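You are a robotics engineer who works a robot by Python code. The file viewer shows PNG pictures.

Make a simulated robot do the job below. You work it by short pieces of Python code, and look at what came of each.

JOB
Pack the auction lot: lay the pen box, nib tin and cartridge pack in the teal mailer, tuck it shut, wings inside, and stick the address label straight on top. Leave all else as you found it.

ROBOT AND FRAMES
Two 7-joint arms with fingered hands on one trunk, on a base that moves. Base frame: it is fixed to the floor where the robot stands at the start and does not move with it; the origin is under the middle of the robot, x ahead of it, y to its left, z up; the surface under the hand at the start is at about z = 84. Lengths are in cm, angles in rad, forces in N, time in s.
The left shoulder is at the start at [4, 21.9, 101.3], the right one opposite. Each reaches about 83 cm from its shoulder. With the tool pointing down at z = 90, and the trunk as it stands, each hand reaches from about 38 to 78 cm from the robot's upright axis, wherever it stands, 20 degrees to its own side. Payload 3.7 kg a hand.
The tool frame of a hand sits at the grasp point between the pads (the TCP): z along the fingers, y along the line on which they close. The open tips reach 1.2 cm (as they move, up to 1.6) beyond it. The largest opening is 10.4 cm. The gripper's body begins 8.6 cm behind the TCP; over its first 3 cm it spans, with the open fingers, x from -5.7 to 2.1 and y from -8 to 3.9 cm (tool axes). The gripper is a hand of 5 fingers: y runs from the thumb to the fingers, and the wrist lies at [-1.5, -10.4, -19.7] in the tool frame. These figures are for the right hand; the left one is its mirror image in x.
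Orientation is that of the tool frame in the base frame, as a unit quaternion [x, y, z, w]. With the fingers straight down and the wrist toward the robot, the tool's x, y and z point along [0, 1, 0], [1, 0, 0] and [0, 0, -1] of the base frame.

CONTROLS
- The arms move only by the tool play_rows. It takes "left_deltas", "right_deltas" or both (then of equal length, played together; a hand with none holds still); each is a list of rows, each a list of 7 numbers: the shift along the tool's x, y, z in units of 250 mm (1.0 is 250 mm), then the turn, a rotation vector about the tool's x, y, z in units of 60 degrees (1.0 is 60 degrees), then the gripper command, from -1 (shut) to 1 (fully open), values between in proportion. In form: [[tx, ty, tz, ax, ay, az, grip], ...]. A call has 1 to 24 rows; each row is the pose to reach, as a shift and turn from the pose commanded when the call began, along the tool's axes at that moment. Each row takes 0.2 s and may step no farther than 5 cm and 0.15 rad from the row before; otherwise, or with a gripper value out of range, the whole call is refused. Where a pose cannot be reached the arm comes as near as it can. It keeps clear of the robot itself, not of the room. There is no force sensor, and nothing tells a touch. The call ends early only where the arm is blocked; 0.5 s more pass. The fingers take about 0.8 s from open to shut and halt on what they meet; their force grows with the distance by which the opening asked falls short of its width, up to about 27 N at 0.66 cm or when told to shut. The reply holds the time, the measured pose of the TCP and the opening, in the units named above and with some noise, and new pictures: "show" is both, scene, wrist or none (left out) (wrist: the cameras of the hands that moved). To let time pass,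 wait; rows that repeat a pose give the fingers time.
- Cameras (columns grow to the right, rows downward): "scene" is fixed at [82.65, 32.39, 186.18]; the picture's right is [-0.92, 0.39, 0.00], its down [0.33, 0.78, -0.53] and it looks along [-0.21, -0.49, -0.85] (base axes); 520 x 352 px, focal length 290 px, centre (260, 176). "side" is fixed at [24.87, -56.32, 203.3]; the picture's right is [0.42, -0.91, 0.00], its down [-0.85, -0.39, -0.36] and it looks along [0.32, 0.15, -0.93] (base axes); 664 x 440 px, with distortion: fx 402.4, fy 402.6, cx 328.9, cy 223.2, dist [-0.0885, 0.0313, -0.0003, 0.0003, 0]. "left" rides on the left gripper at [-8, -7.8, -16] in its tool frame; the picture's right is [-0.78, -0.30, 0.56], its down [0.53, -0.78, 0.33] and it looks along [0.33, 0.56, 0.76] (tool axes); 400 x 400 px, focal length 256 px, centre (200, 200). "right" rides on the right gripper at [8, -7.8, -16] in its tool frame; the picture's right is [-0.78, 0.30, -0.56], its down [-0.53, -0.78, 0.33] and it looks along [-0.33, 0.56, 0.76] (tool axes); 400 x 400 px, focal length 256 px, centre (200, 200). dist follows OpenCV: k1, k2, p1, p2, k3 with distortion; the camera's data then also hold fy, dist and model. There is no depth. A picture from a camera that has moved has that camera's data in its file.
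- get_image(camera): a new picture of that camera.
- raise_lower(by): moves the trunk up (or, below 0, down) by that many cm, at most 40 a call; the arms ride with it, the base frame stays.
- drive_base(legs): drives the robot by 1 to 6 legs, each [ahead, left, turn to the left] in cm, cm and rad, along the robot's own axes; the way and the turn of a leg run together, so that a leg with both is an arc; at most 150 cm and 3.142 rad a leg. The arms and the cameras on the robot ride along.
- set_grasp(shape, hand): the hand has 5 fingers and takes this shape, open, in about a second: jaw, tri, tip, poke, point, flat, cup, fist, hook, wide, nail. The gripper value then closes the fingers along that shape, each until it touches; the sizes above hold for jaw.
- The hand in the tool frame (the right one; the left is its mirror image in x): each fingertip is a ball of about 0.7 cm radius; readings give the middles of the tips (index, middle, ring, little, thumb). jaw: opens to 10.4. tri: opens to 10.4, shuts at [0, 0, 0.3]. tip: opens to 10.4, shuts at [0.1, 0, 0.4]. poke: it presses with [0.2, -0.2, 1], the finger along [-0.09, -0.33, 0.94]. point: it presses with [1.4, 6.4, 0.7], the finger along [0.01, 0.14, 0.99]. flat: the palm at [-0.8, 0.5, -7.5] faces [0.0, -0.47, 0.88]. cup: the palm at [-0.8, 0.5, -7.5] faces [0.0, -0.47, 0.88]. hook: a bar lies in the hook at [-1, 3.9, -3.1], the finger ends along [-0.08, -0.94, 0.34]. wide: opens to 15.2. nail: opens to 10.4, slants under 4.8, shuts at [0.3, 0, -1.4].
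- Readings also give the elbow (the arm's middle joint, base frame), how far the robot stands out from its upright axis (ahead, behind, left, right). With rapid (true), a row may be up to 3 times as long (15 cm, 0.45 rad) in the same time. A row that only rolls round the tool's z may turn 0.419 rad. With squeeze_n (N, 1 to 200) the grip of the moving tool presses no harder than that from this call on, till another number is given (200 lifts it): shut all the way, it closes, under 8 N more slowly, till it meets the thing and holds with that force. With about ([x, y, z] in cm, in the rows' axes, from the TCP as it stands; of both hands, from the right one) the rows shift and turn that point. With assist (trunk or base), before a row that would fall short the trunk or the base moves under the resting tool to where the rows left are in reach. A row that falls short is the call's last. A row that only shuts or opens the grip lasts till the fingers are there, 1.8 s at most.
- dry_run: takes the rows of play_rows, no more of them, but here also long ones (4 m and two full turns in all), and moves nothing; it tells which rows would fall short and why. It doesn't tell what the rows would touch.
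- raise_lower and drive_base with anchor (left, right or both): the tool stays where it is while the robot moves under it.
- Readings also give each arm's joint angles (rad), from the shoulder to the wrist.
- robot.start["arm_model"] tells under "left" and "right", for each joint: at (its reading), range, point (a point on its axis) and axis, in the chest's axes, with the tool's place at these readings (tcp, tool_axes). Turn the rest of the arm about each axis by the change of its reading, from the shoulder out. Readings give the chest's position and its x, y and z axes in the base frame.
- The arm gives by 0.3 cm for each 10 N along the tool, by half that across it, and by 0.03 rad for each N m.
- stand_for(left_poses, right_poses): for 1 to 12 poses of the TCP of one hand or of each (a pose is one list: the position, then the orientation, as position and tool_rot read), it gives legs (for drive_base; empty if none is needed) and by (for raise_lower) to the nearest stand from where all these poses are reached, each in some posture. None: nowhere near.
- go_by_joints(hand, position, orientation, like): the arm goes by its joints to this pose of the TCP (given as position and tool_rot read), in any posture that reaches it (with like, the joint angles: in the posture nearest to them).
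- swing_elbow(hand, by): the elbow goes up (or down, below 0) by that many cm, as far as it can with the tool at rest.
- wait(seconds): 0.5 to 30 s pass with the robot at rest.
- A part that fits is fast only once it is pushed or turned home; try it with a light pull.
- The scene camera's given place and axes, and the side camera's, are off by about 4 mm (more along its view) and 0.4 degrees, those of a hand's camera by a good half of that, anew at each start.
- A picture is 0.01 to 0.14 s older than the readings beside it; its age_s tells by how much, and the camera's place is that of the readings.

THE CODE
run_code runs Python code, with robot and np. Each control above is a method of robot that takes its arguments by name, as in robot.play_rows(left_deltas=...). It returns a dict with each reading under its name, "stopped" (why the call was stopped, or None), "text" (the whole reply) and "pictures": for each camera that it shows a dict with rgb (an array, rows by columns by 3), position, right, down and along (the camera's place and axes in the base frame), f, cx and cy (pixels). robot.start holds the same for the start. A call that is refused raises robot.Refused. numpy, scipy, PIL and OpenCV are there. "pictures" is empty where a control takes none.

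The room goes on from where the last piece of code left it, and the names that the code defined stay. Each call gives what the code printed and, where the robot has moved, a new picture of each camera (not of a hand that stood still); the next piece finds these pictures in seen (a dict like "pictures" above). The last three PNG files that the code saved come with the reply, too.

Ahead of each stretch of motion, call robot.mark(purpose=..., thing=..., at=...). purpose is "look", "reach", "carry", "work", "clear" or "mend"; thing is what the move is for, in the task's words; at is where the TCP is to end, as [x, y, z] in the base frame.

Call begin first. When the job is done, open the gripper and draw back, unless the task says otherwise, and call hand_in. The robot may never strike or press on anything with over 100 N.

Request:
begin()

```text
The code runs in /workdir/runs/start0.
time: 0.0
left_position: [53.23, 3.35, 107.65]
left_tool_rot: [0.707, 0.707, 0.0, -0.001]
left_grip_width: 10.34
left_shape: jaw
left_fingertips: [[-0.55, 5.81, 0.3], [1.11, 5.87, 0.38], [2.75, 6.07, -0.05], [4.33, 5.72, -1.85], [0.03, -5.91, 0.16]]
left_joint angles: [1.726, 0.152, -0.855, 1.381, 0.908, -2.012, 0.894]
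left_elbow: [34.95, 25.21, 107.63]
right_position: [44.27, -37.89, 109.68]
right_tool_rot: [0.707, 0.707, 0.0, -0.001]
right_grip_width: 10.36
right_shape: jaw
right_fingertips: [[0.6, 5.85, 0.34], [-1.07, 5.91, 0.35], [-2.81, 5.88, -0.07], [-4.35, 5.69, -1.92], [-0.08, -5.89, 0.21]]
right_joint angles: [1.686, 1.04, -0.665, 1.649, 1.319, -2.012, 0.431]
right_elbow: [20.86, -48.61, 104.95]
trunk travel left (down, up): [-25.0, 22.1]
robot x, y, heading: [-0.36, 0.24, -0.0]
stands out: [60.9, 41.9, 32.5, 56.3]
chest position: [0.21, -0.15, 101.23]
chest axes: [[1.0, 0.0, -0.0017], [0.0, 1.0, 0.0017], [0.0017, -0.0017, 1.0]]
at 0 s; pictures: scene, right, left, side
```

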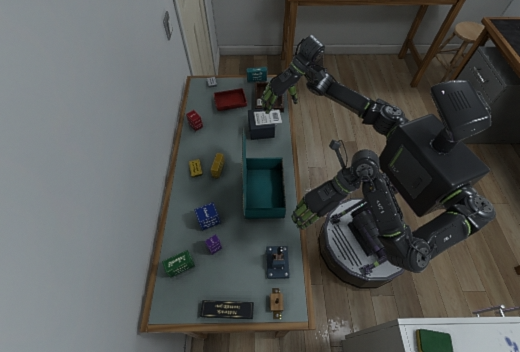

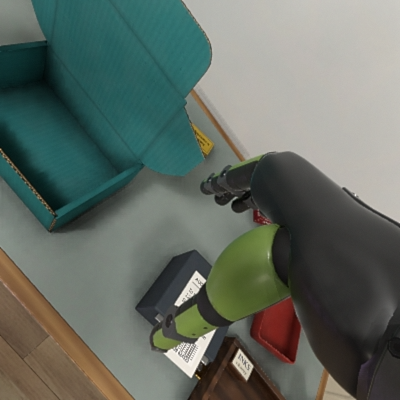

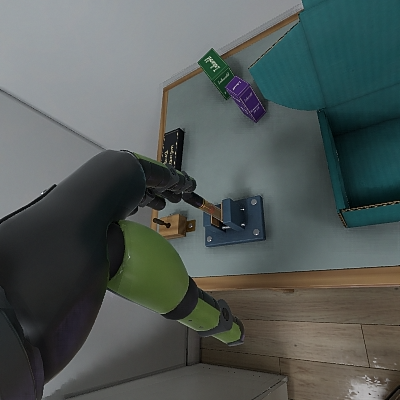

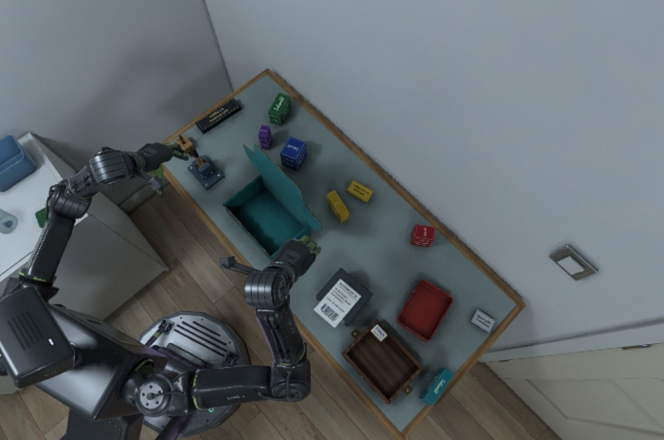

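```python
import numpy as np, cv2, os
from PIL import Image
print(os.getcwd())
S=robot.start
print(S.keys())
for k,v in S['pictures'].items():
    print(k,{a:(b if a!='rgb' else b.shape) for a,b in v.items()})
print(S['arm_model'])
def up(p,box,s,name):
    im=Image.fromarray(p['rgb'] if isinstance(p,dict) else p).crop(box)
    im=im.resize((int(im.width*s),int(im.height*s)),Image.LANCZOS); im.save(name)
P=S['pictures']
up(P['scene'],(130,50,330,345),4,'a.png')
up(P['side'],(150,60,530,440),3,'b.png')
up(P['right'],(0,0,400,400),2.5,'c.png')
```

```text
/workdir/runs/start0
dict_keys(['stopped', 'text', 'time', 'left_position', 'left_tool_rot', 'left_grip_width', 'left_shape', 'left_fingertips', 'left_joint angles', 'left_elbow', 'right_position', 'right_tool_rot', 'right_grip_width', 'right_shape', 'right_fingertips', 'right_joint angles', 'right_elbow', 'trunk travel left (down, up)', 'robot x, y, heading', 'stands out', 'chest position', 'chest axes', 'pictures', 'arm_model'])
scene {'position': array([ 82.65,  32.39, 186.18]), 'right': array([-0.9203,  0.3912,  0.    ]), 'down': array([ 0.3307,  0.778 , -0.5342]), 'along': array([-0.209 , -0.4916, -0.8454]), 'f': 289.8, 'cx': 260.0, 'cy': 176.0, 'age_s': 0.03, 'rgb': (352, 520, 3)}
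right {'position': array([ 36.45, -29.86, 125.77]), 'right': array([ 0.2961, -0.7763,  0.5565]), 'down': array([-0.7765, -0.535 , -0.333 ]), 'along': array([ 0.5563, -0.3335, -0.7612]), 'f': 256.1, 'cx': 200.0, 'cy': 200.0, 'age_s': 0.023, 'rgb': (400, 400, 3)}
left {'position': array([ 45.39,  -4.66, 123.55]), 'right': array([-0.2957, -0.7762, -0.5569]), 'down': array([-0.7773,  0.5344, -0.332 ]), 'along': array([ 0.5553,  0.3347, -0.7614]), 'f': 256.1, 'cx': 200.0, 'cy': 200.0, 'age_s': 0.039, 'rgb': (400, 400, 3)}
side {'position': array([ 24.87, -56.32, 203.3 ]), 'right': array([ 0.4197, -0.9077,  0.    ]), 'down': array([-0.8485, -0.3924, -0.3552]), 'along': array([ 0.3224,  0.1491, -0.9348]), 'f': 402.4, 'cx': 328.9, 'cy': 223.2, 'fy': 402.6, 'dist': array([-0.0885,  0.0313, -0.0003,  0.0003,  0.    ]), 'model': 'radial', 'age_s': 0.033, 'rgb': (440, 664, 3)}
{'left': {'at': [1.72596, 0.15115, -0.85556, 1.38073, 0.90757, -2.01202, 0.89413], 'range': [[-1.15192, 2.96706], [-0.40143, 2.56563], [-2.56563, 2.56563], [0.03491, 2.51327], [-2.86234, 2.86234], [-2.00713, 2.00713], [-3.00197, 3.00197]], 'point': [[3.83, 15.23, 0.04], [3.83, 22.08, 0.03], [13.12, 23.52, 1.5], [34.82, 25.38, 6.25], [38.55, 19.36, 12.71], [42.42, 5.36, 26.33], [45.74, 5.35, 21.94]], 'axis': [[0.0, -1.0, 0.0017], [-0.1562, 0.0016, 0.9877], [-0.9765, -0.1508, -0.1542], [0.2155, -0.6495, -0.7292], [-0.1941, 0.7033, -0.6839], [-0.6215, -0.6275, -0.469], [-0.6035, 0.0018, 0.7974]], 'slides': [False, False, False, False, False, False, False], 'tcp': [52.9, 3.82, 6.63], 'tool_axes': [[-0.0003, 1.0, -0.0024], [1.0, 0.0003, 0.0021], [0.0021, -0.0024, -1.0]]}, 'right': {'at': [1.68616, 1.04022, -0.66584, 1.64916, 1.32034, -2.01236, 0.43179], 'range': [[-1.15192, 2.96706], [-0.40143, 2.56563], [-2.56563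, 2.56563], [0.03491, 2.51327], [-2.86234, 2.86234], [-2.00713, 2.00713], [-3.00197, 3.00197]], 'point': [[3.83, -14.89, 0.09], [3.83, -21.74, 0.1], [8.61, -29.95, 0.68], [20.64, -48.47, 3.71], [25.43, -46.58, 11.79], [33.33, -39.0, 28.42], [36.65, -39.01, 24.04]], 'axis': [[0.0, -1.0, 0.0017], [0.1168, -0.0017, -0.9932], [0.5025, -0.8624, 0.0605], [-0.7458, -0.3971, 0.5349], [0.3966, 0.3805, 0.8354], [0.3336, -0.9076, 0.2549], [0.6038, -0.002, -0.7972]], 'slides': [False, False, False, False, False, False, False], 'tcp': [43.82, -37.55, 8.72], 'tool_axes': [[0.0, 1.0, -0.0025], [1.0, 0.0, 0.0024], [0.0024, -0.0025, -1.0]]}}
at 0 s; pictures: a.png, b.png, c.png
```

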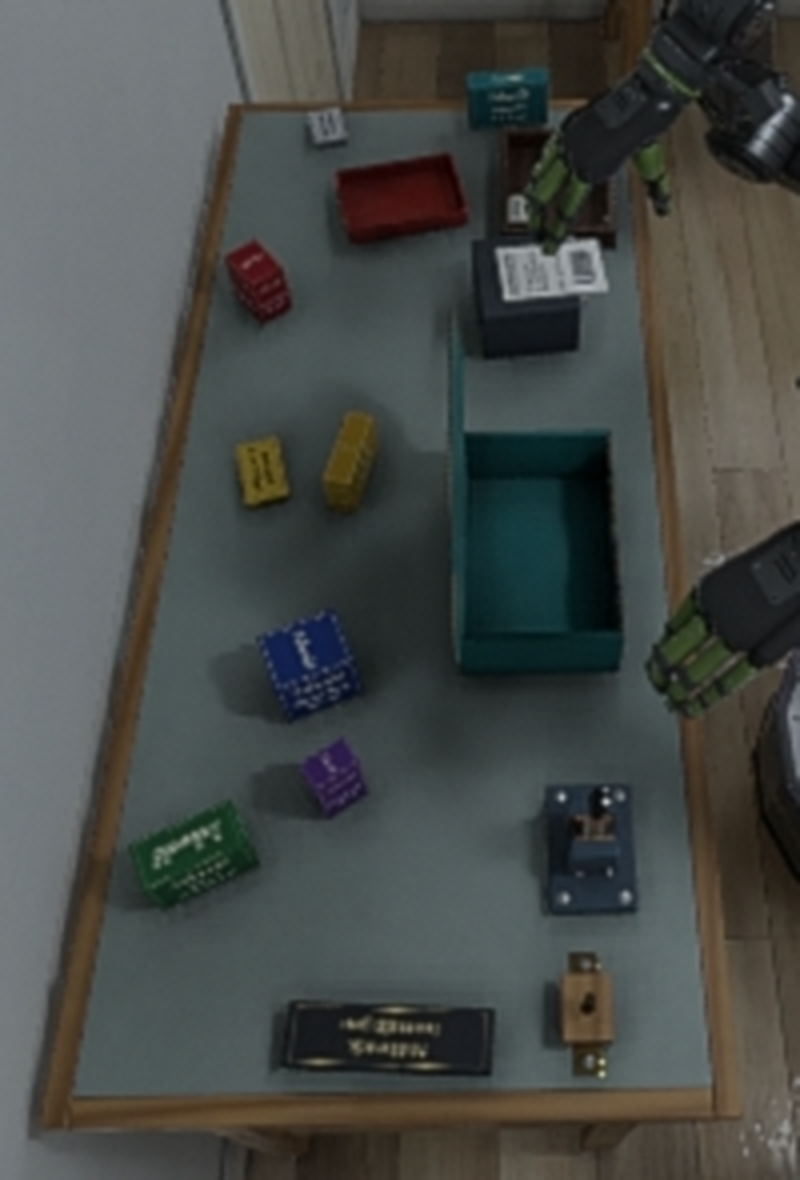

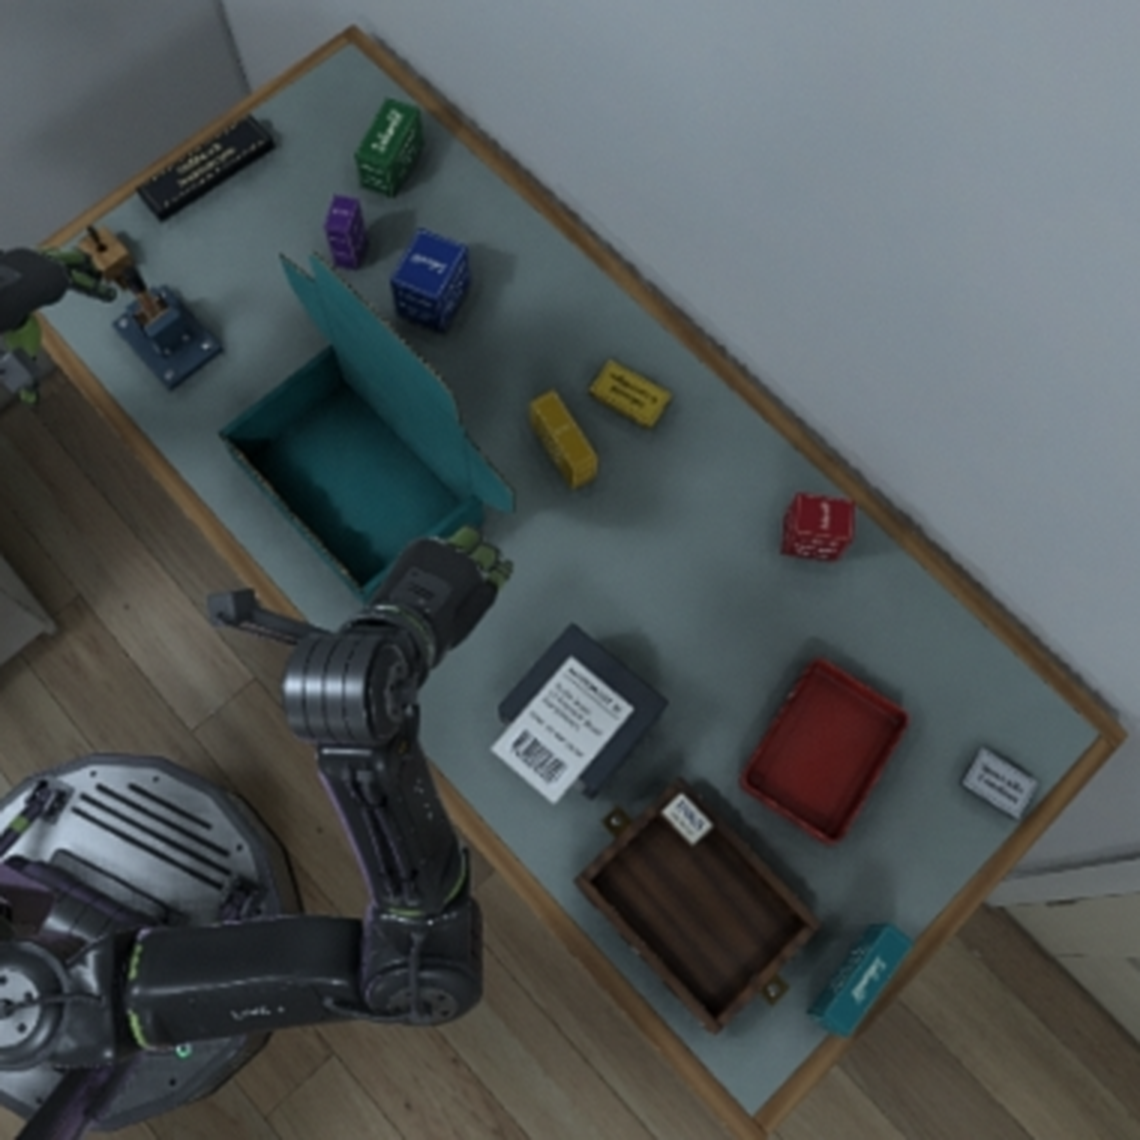

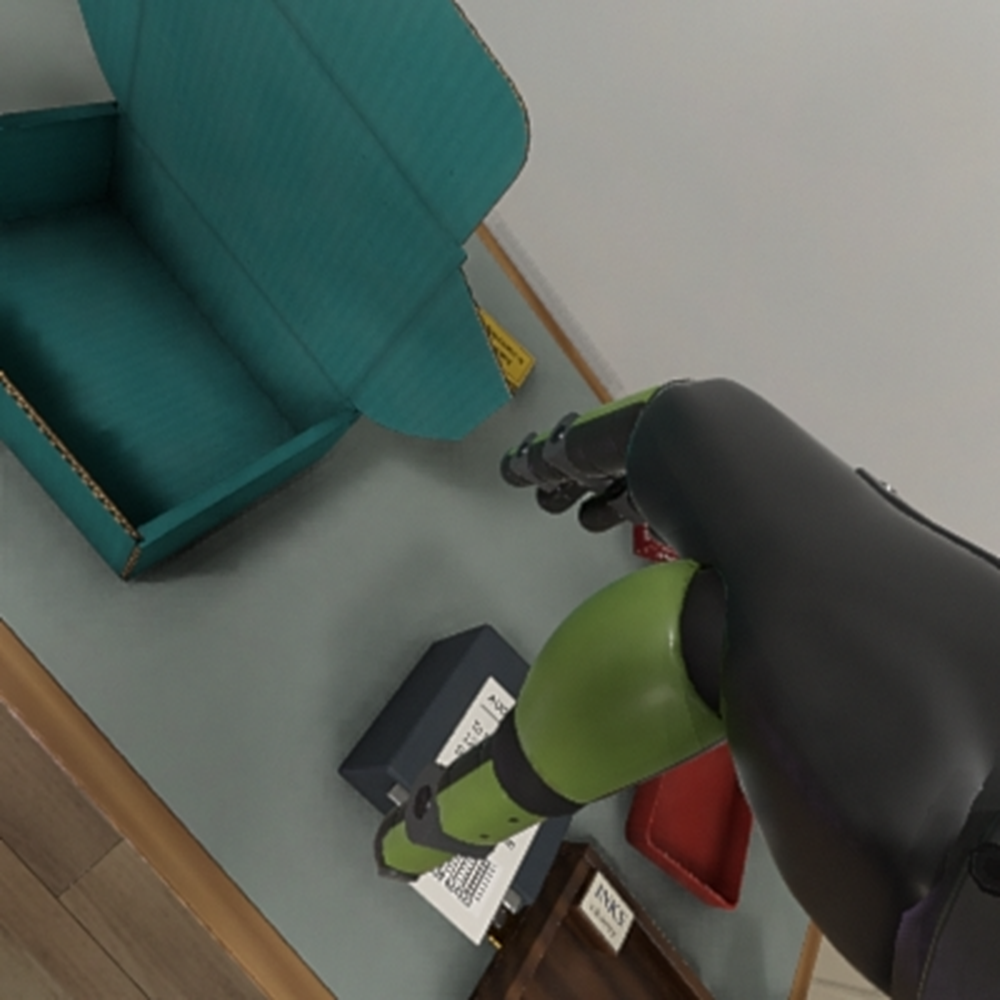

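```python
def avg(cam,n=8):
    ps=[robot.get_image(camera=cam) for _ in range(n)]
    ps=[p['pictures'][cam] for p in ps]
    d=dict(ps[-1]); d['rgb']=np.mean([p['rgb'].astype(float) for p in ps],0).round().astype(np.uint8)
    for k in ['position','right','down','along']:
        d[k]=np.mean([p[k] for p in ps],0)
    return d
A0={c:avg(c,10) for c in ['scene','side','left','right']}
def tiles(items,s,name,gain=1.5):
    ims=[]
    for p,(u,v,r) in items:
        im=Image.fromarray(np.clip(p['rgb']*gain,0,255).astype(np.uint8)).crop((u-r,v-r,u+r,v+r)).resize((s,s),Image.BICUBIC); ims.append(np.array(im))
    while len(ims)%3: ims.append(np.zeros_like(ims[0]))
    Image.fromarray(np.vstack([np.hstack(ims[i:i+3]) for i in range(0,len(ims),3)])).save(name)
sd=A0['side'];sc=A0['scene']
tiles([(sd,(218,115,28)),(sd,(360,191,20)),(sd,(338,206,20)),(sd,(483,320,20)),(sd,(338,303,32)),(sd,(423,235,20)),(sd,(437,386,25)),(sd,(292,153,22)),(sd,(272,122,32))],400,'a.png')
tiles([(sc,(226,309,32)),(sc,(196,168,16)),(sc,(217,165,16)),(sc,(212,82,12)),(sc,(265,120,22)),(sc,(195,120,14)),(sc,(257,74,16)),(sc,(207,216,18)),(sc,(195,255,35))],400,'b.png')
up(A0['left'],(0,0,400,400),2.8,'c.png')
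print(robot.get_image(camera='scene')['time'])
```

```text
Traceback (most recent call last):
  File "code2", line 20, in <module>
    print(robot.get_image(camera='scene')['time'])
          ~~~~~~~~~~~~~~~~~~~~~~~~~~~~~~~^^^^^^^^
KeyError: 'time'
at 0 s; pictures: a.png, b.png, c.png
```

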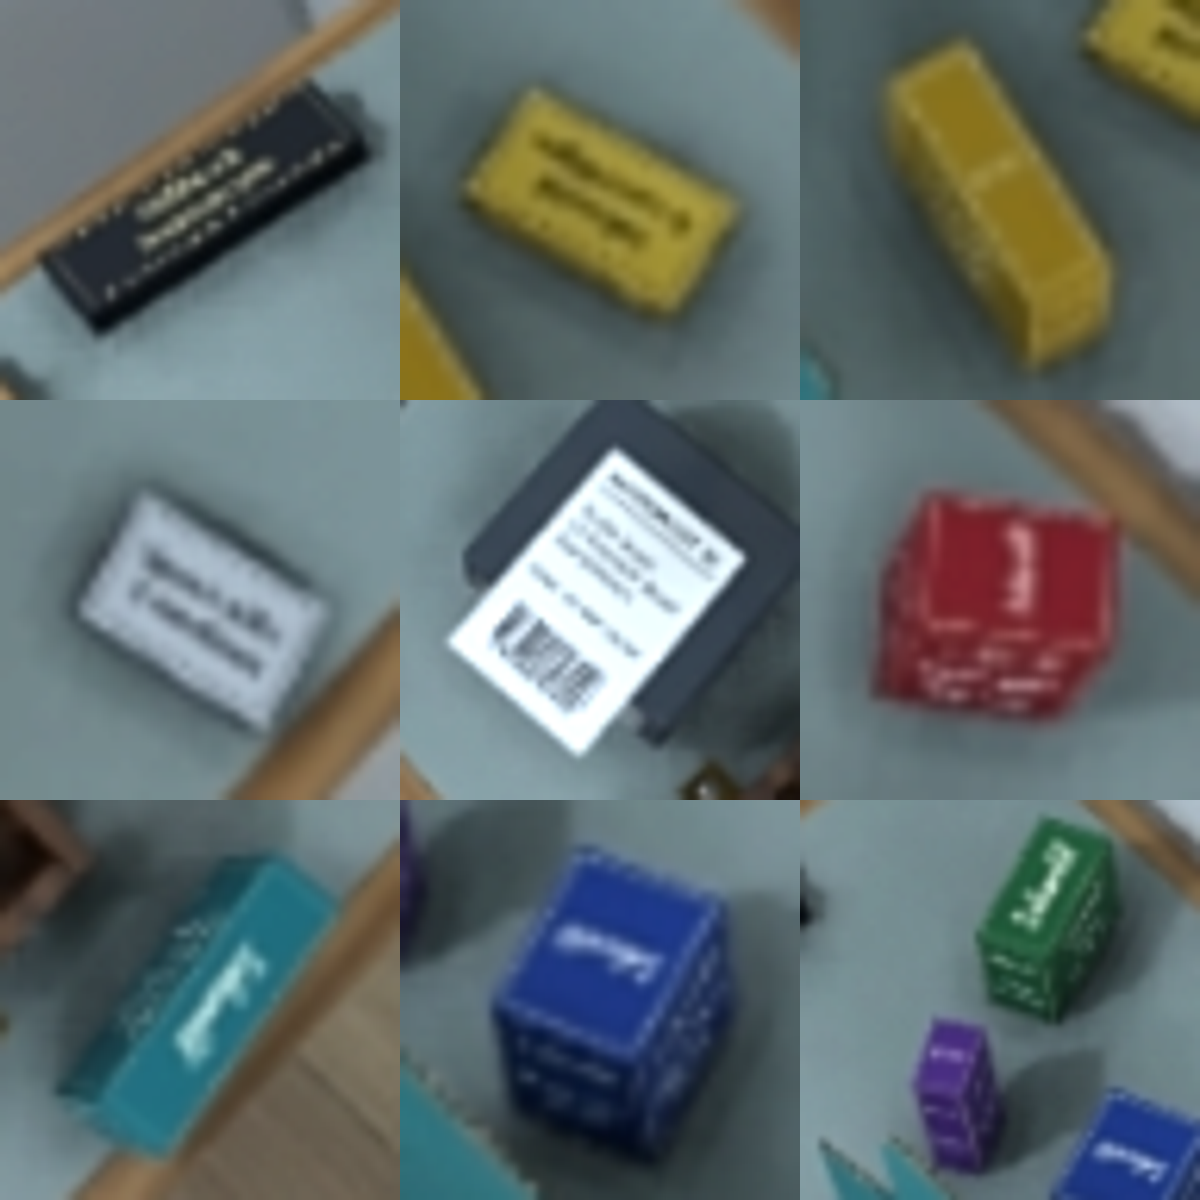

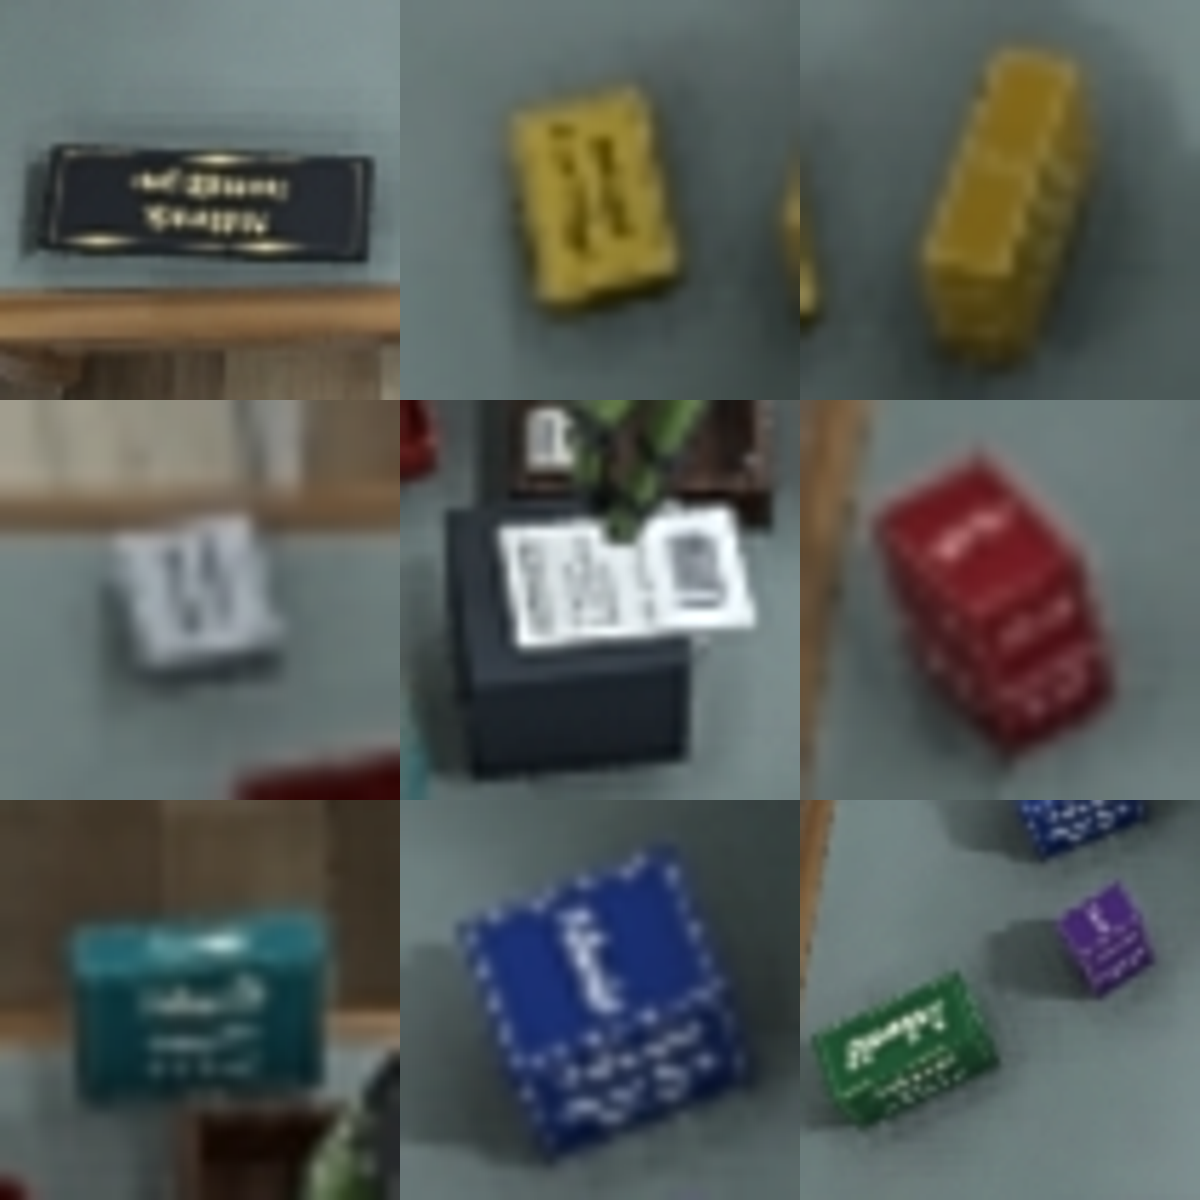

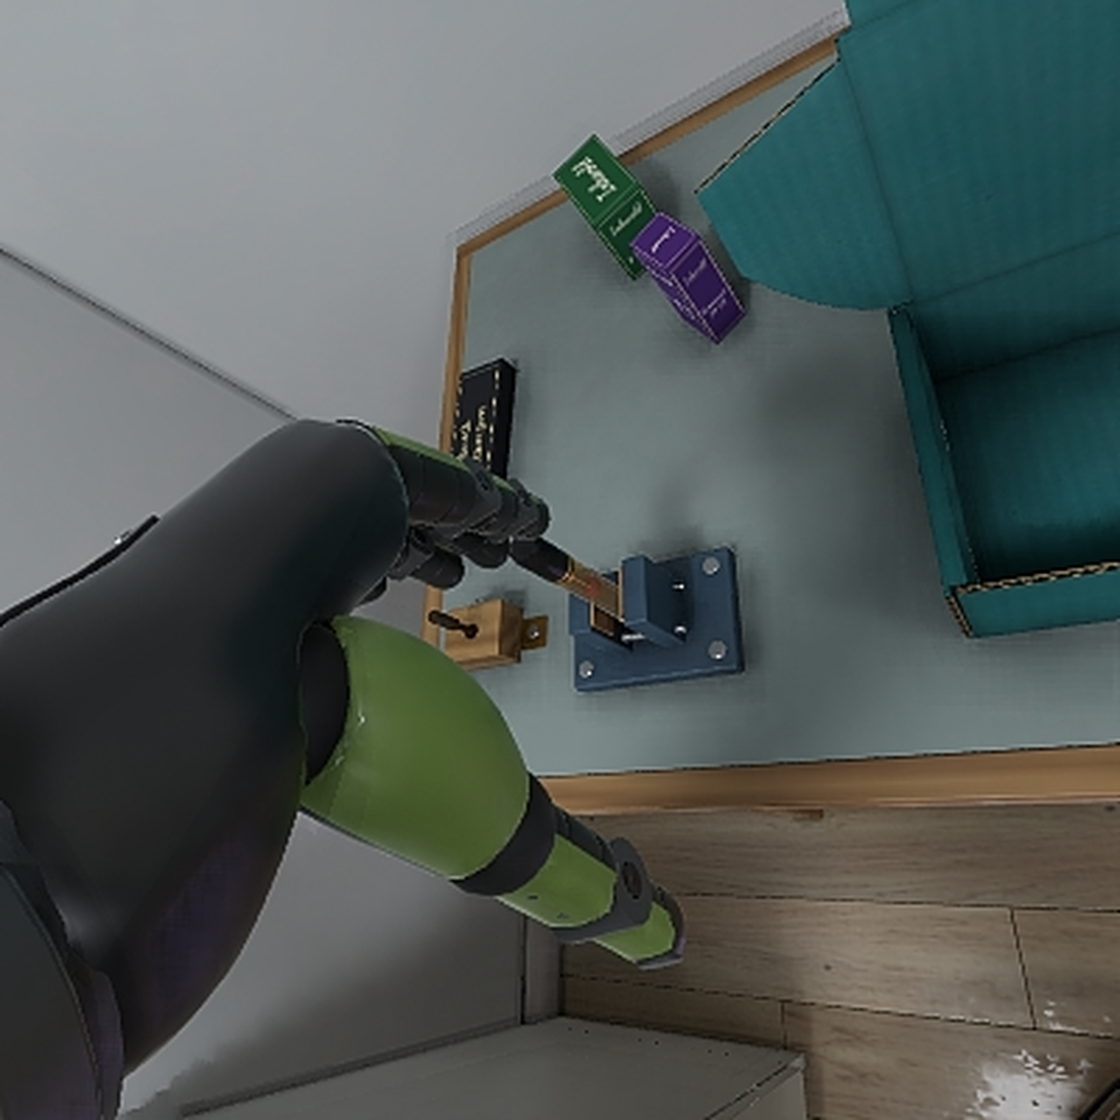

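```python
from scipy.spatial.transform import Rotation as Rot, Slerp
from scipy.optimize import least_squares
def ray(p,u,v):
    if 'dist' in p:
        K=np.array([[p['f'],0,p['cx']],[0,p['fy'],p['cy']],[0,0,1]])
        x,y=cv2.undistortPoints(np.array([[[u,v]]],float),K,np.array(p['dist']))[0,0]
    else: x,y=(u-p['cx'])/p['f'],(v-p['cy'])/p['f']
    d=x*p['right']+y*p['down']+p['along']; return np.array(p['position']),d/np.linalg.norm(d)
def proj(p,X):
    X=np.asarray(X,float); d=X-p['position']
    z=d@p['along']; x=d@p['right']/z; y=d@p['down']/z
    if 'dist' in p:
        k1,k2,p1,p2,k3=p['dist']; r2=x*x+y*y; f=1+k1*r2+k2*r2*r2
        x,y=x*f+2*p1*x*y+p2*(r2+2*x*x), y*f+p1*(r2+2*y*y)+2*p2*x*y
        return np.stack([p['cx']+p['f']*x,p['cy']+p['fy']*y],-1)
    return np.stack([p['cx']+p['f']*x,p['cy']+p['f']*y],-1)
def onz(p,u,v,z):
    o,d=ray(p,u,v); return o+d*(z-o[2])/d[2]
def tri(*obs):
    A=np.zeros((3,3));b=np.zeros(3)
    for p,u,v in obs:
        o,d=ray(p,u,v); M=np.eye(3)-np.outer(d,d); A+=M;b+=M@o
    X=np.linalg.solve(A,b)
    return X.round(2),[np.round(proj(p,X)-[u,v],1).tolist() for p,u,v in obs]
np.set_printoptions(precision=2,suppress=True,linewidth=160)
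L0,R0=A0['left'],A0['right']
# table corners
print('far-left',tri((sc,130+45/4,50+1127/4),(sd,150+353/3,60+26/3),(L0,457/2.8,245/2.8)))
print('far-right',tri((sc,130+229/4,50+103/4),(sd,150+1126/3,60+736/3)))
print('near-left',onz(sc,130+741/4,50+1116/4,84),'near-right',onz(sd,150+760/3,60+1145/3,84))
print('box front-left top',tri((sc,130+620/4,50+632/4),(sd,150+221/3,60+434/3),(L0,950/2.8,592/2.8)))
print('box front-right top',tri((sc,130+611/4,50+432/4),(R0,138/2.5,540/2.5)))
print('box back-right top',tri((sc,130+465/4,50+432/4),(R0,357/2.5,410/2.5),(sd,150+481/3,60+500/3)))
print('box back-left top',tri((sc,130+460/4,50+634/4),(R0,119/2.5,102/2.5),(sd,150+333/3,60+347/3),(L0,900/2.8,307/2.8)))
print('box front-left bottom',tri((sc,130+620/4,50+672/4),(L0,968/2.8,637/2.8)))
print('box front-right bottom',onz(R0,127/2.5,577/2.5,84))
```

```text
far-left (array([113.93,  10.81,  83.69]), [[-0.2, -1.4], [-0.8, -2.1], [1.7, 1.9]])
far-right (array([  67.85, -103.  ,   81.83]), [[0.5, 0.2], [0.8, -0.6]])
near-left [63.63 31.82 84.  ] near-right [ 17.37 -81.84  84.  ]
box front-left top (array([56.  , -6.65, 90.97]), [[0.5, 0.1], [0.7, -1.1], [1.9, 1.5]])
box front-right top (array([ 47.25, -27.5 ,  90.76]), [[-0.2, -0.1], [-0.8, 0.2]])
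box back-right top (array([ 60.82, -33.48,  90.76]), [[-0.2, -0.5], [-1.3, 3.1], [-0.3, -1.8]])
box back-left top (array([ 69.48, -12.28,  91.5 ]), [[0.2, -0.8], [0.2, 2.4], [0.0, -1.8], [-0.4, 2.0]])
box front-left bottom (array([56.08, -6.19, 83.71]), [[-0.6, -0.4], [-1.0, 1.8]])
box front-right bottom [ 47.23 -27.84  84.  ]
at 0 s; pictures: none, as the robot has not moved
```

```python
ANG=np.radians(-22.5)
RT=Rot.from_euler('z',ANG).as_matrix()   # table->base
def T2B(p): return np.asarray(p,float)@RT.T
def B2T(p): return np.asarray(p,float)@RT
def ortho(p,z,U0,U1,V0,V1,s,grid=5,gain=1.4):
    us=U1-(np.arange(int((U1-U0)*s))+.5)/s; vs=V1-(np.arange(int((V1-V0)*s))+.5)/s
    VV,UU=np.meshgrid(vs,us); X=T2B(np.stack([UU,VV,np.full_like(UU,z)],-1))
    uv=proj(p,X).astype(np.float32)
    im=cv2.remap(np.clip(p['rgb']*gain,0,255).astype(np.uint8),uv[...,0]-.5,uv[...,1]-.5,cv2.INTER_CUBIC)
    if grid:
        ov=im.copy()
        for u in np.arange(np.ceil(U0/grid)*grid,U1,grid):
            y=int((U1-u)*s); cv2.line(ov,(0,y),(im.shape[1],y),(255,255,0),1)
        for v in np.arange(np.ceil(V0/grid)*grid,V1,grid):
            x=int((V1-v)*s); cv2.line(ov,(x,0),(x,im.shape[0]),(255,255,0),1)
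        im=cv2.addWeighted(im,.75,ov,.25,0)
        for u in np.arange(np.ceil(U0/grid)*grid,U1,grid): cv2.putText(im,'%g'%u,(2,int((U1-u)*s)-2),0,.4,(255,255,0),1)
        for v in np.arange(np.ceil(V0/grid)*grid,V1,grid): cv2.putText(im,'%g'%v,(int((V1-v)*s)+2,12),0,.4,(255,255,0),1)
    return im
Image.fromarray(ortho(sd,84,35,110,-80,65,10)).save('a.png')
Image.fromarray(ortho(sc,84,35,110,-80,65,10)).save('b.png')
Image.fromarray(np.hstack([ortho(sc,0,-80,70,-110,110,3.3,20),ortho(sd,0,-80,70,-110,110,3.3,20)])).save('c.png')
```

```text
at 0 s; pictures: a.png, b.png, c.png
```

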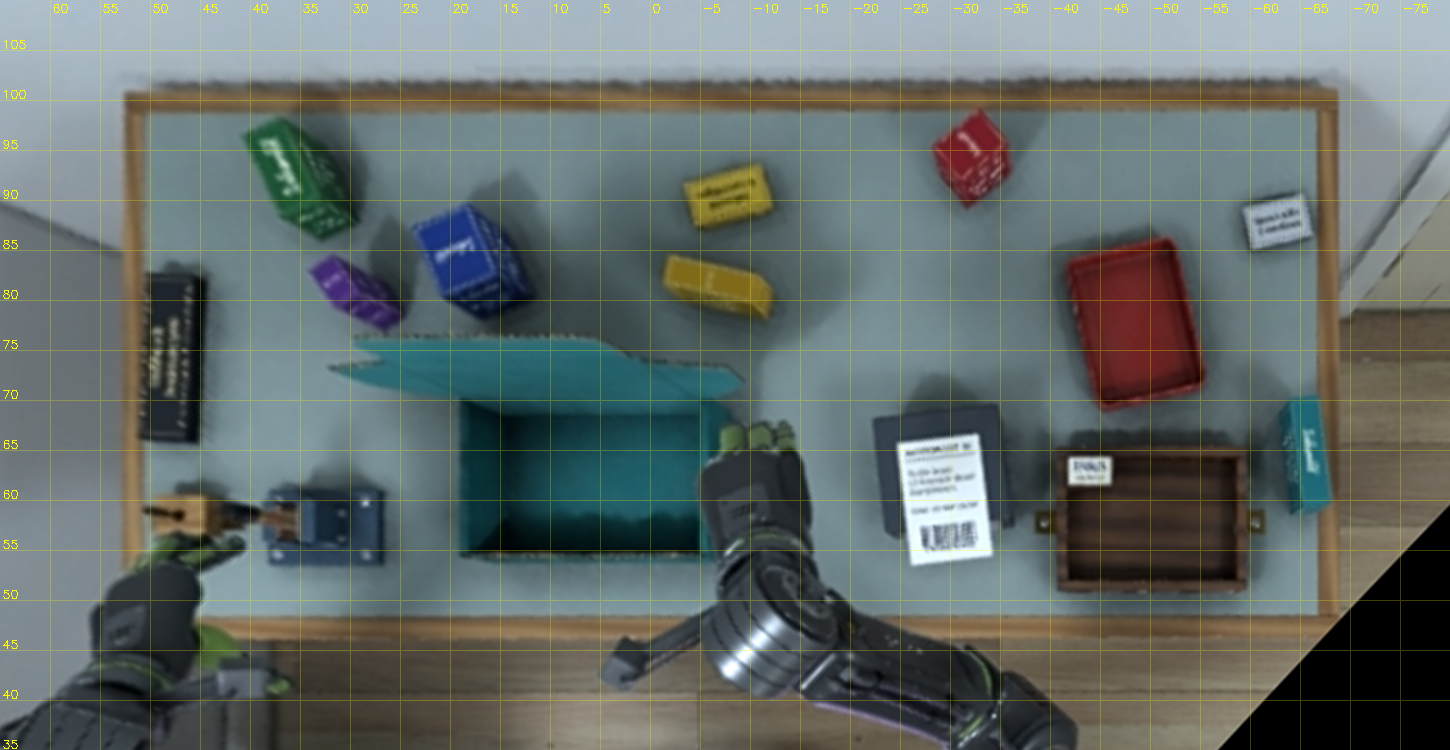

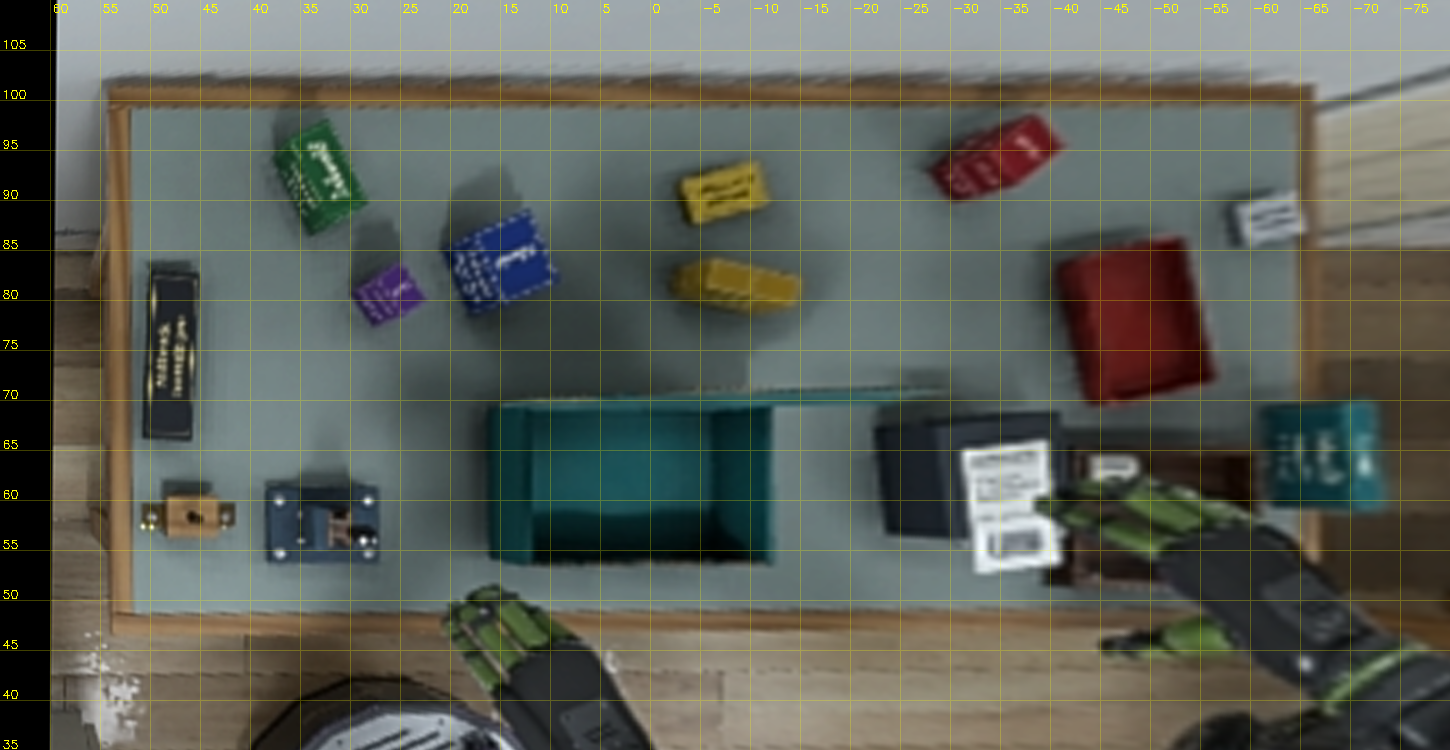

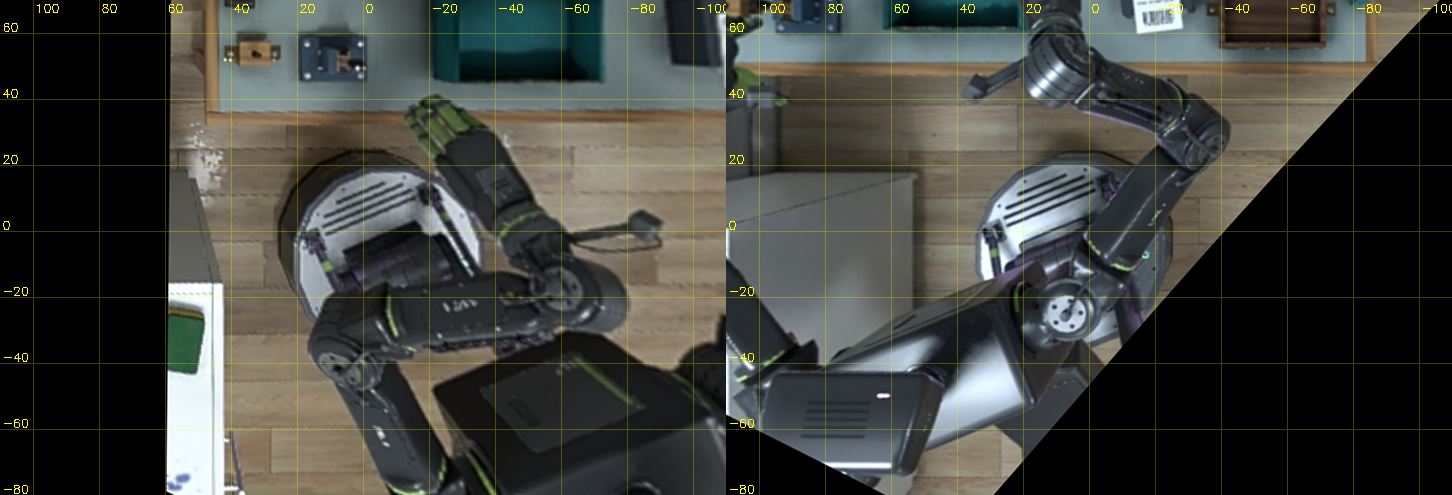

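```python
def zoom(p,box,s,name=None,gain=1.4,pts=None,lines=None,step=10):
    x0,y0,x1,y1=box
    im=Image.fromarray(np.clip(p['rgb']*gain,0,255).astype(np.uint8)).crop(box).resize((int((x1-x0)*s),int((y1-y0)*s)),Image.BICUBIC)
    im=np.array(im)
    if step:
        for x in range(int(np.ceil(x0/step)*step),x1,step):
            cv2.line(im,(int((x-x0)*s),0),(int((x-x0)*s),6),(255,255,0),1); cv2.putText(im,str(x),(int((x-x0)*s)+1,16),0,.35,(255,255,0),1)
        for y in range(int(np.ceil(y0/step)*step),y1,step):
            cv2.line(im,(0,int((y-y0)*s)),(6,int((y-y0)*s)),(255,255,0),1); cv2.putText(im,str(y),(8,int((y-y0)*s)+4),0,.35,(255,255,0),1)
    if lines is not None:
        for L in lines:
            q=(proj(p,np.array(L))-[x0,y0])*s
            cv2.polylines(im,[(q*16).astype(np.int32)],False,(255,60,60),1,cv2.LINE_AA,4)
    if pts is not None:
        for X in pts:
            q=(proj(p,X)-[x0,y0])*s; cv2.circle(im,(int(q[0]),int(q[1])),3,(255,0,255),1)
    if name: Image.fromarray(im).save(name)
    return im
zoom(sc,(0,0,520,352),2.6,'a.png',step=20)
zoom(R0,(0,0,240,250),5,'b.png',gain=1.6)
zoom(L0,(230,0,400,250),5,'c.png',gain=1.6)
```

```text
at 0 s; pictures: a.png, b.png, c.png
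```

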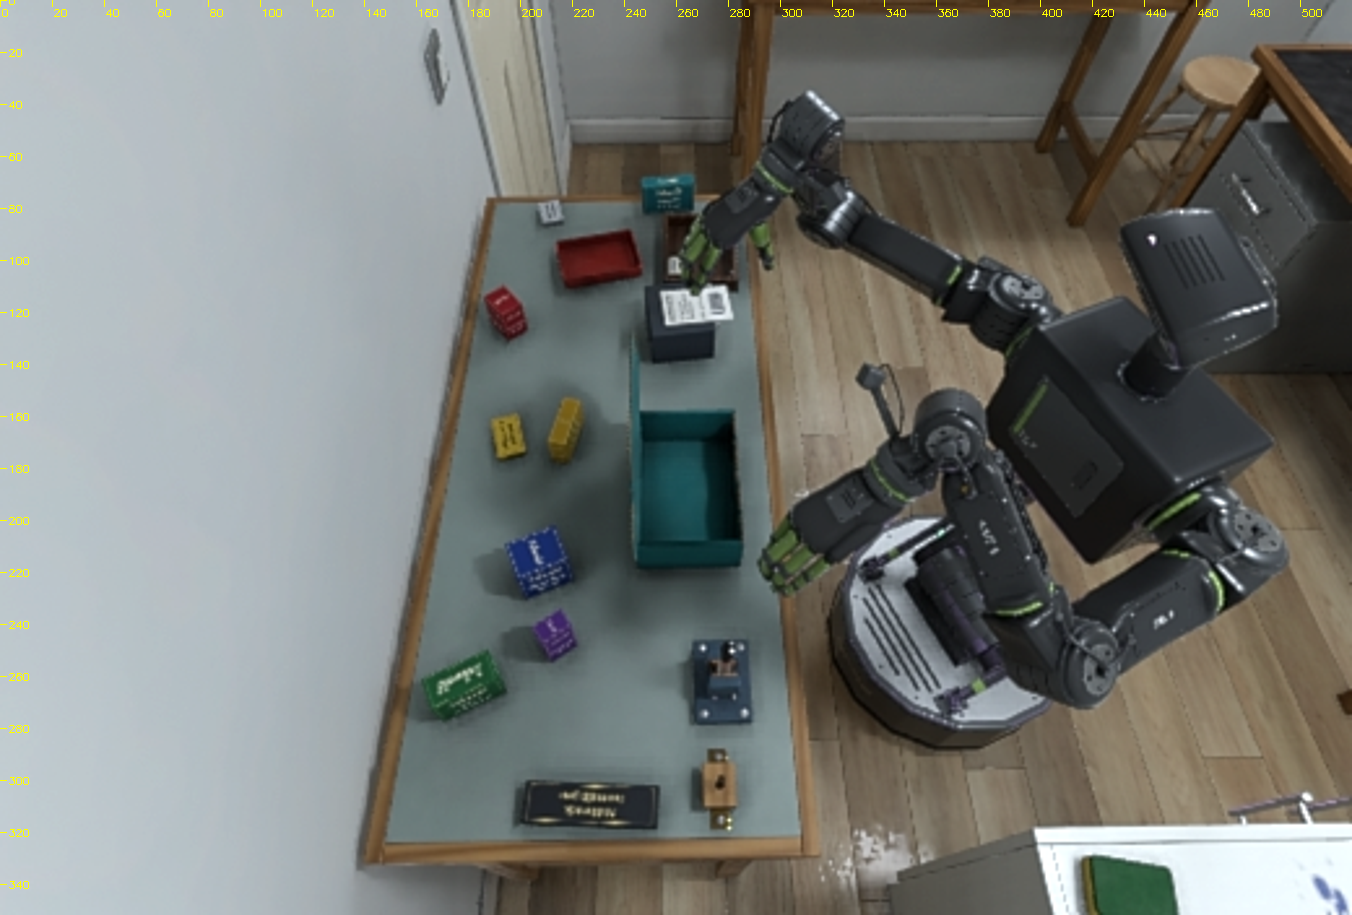

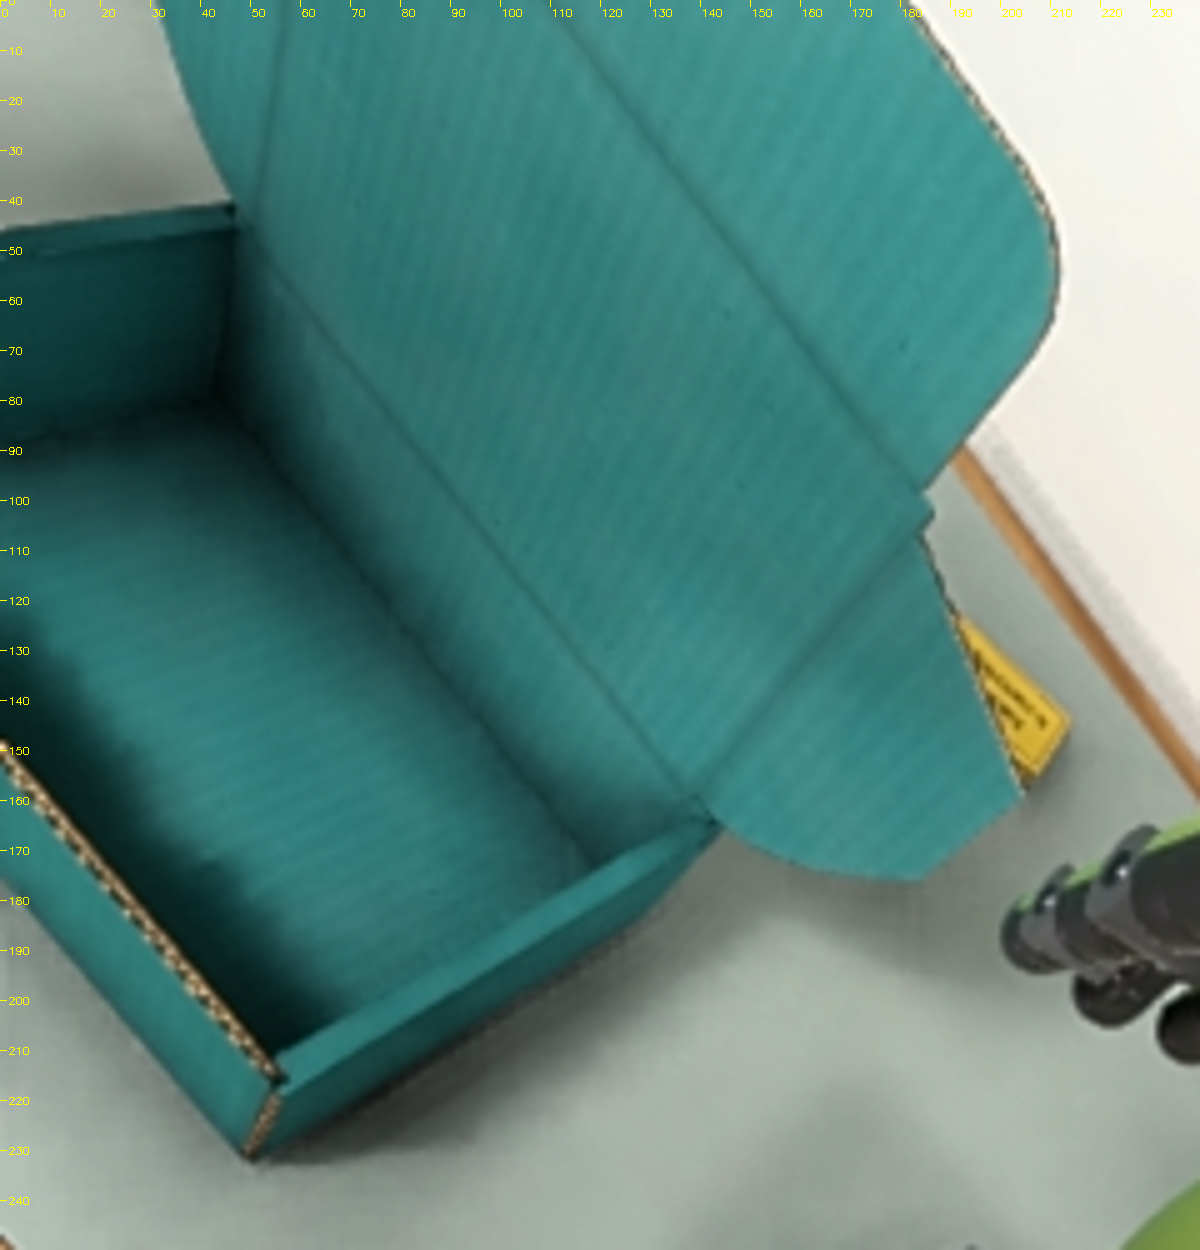

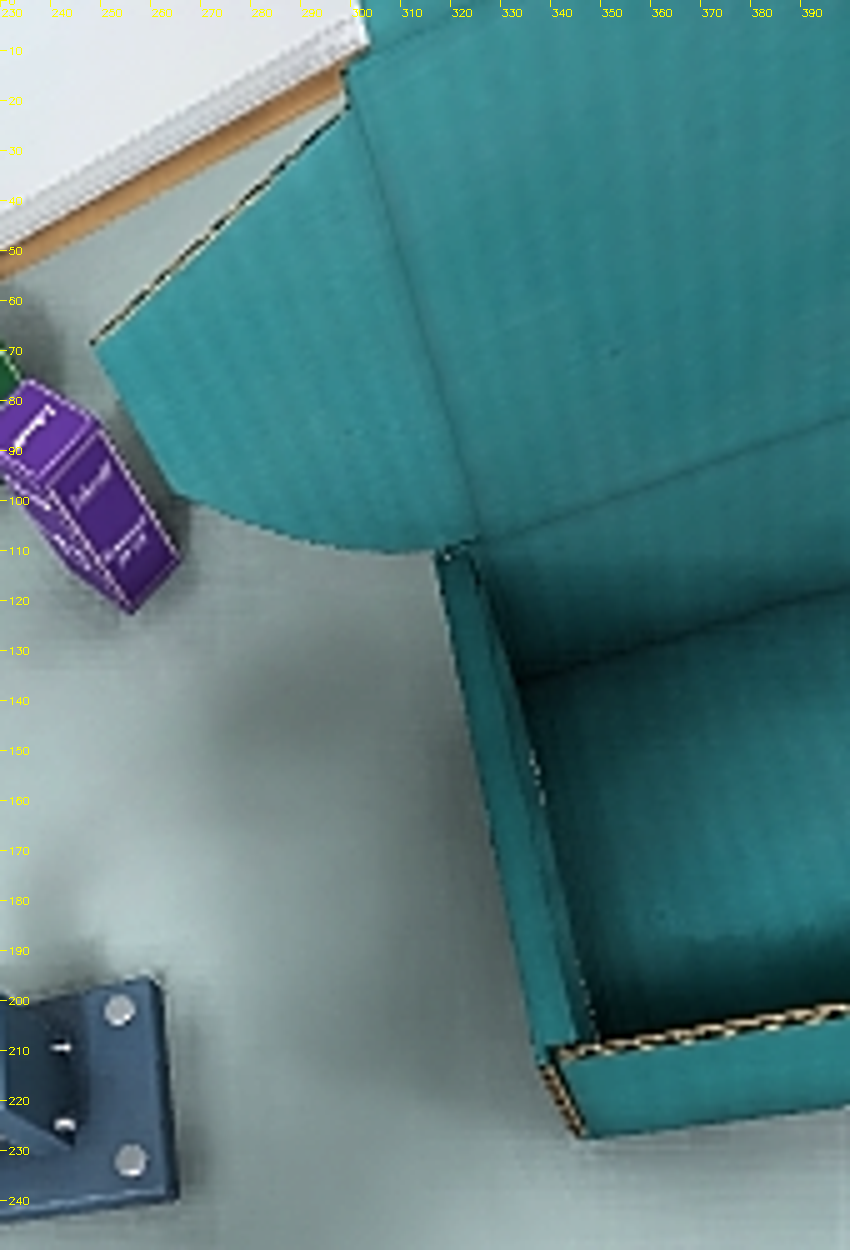

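```python
zoom(sd,(180,130,340,280),8,'a.png',gain=1.7)
zoom(sc,(220,100,310,230),9,'b.png',gain=1.9)
zoom(sd,(300,255,430,410),8,'c.png',gain=1.5)
```

```text
at 0 s; pictures: a.png, b.png, c.png
```

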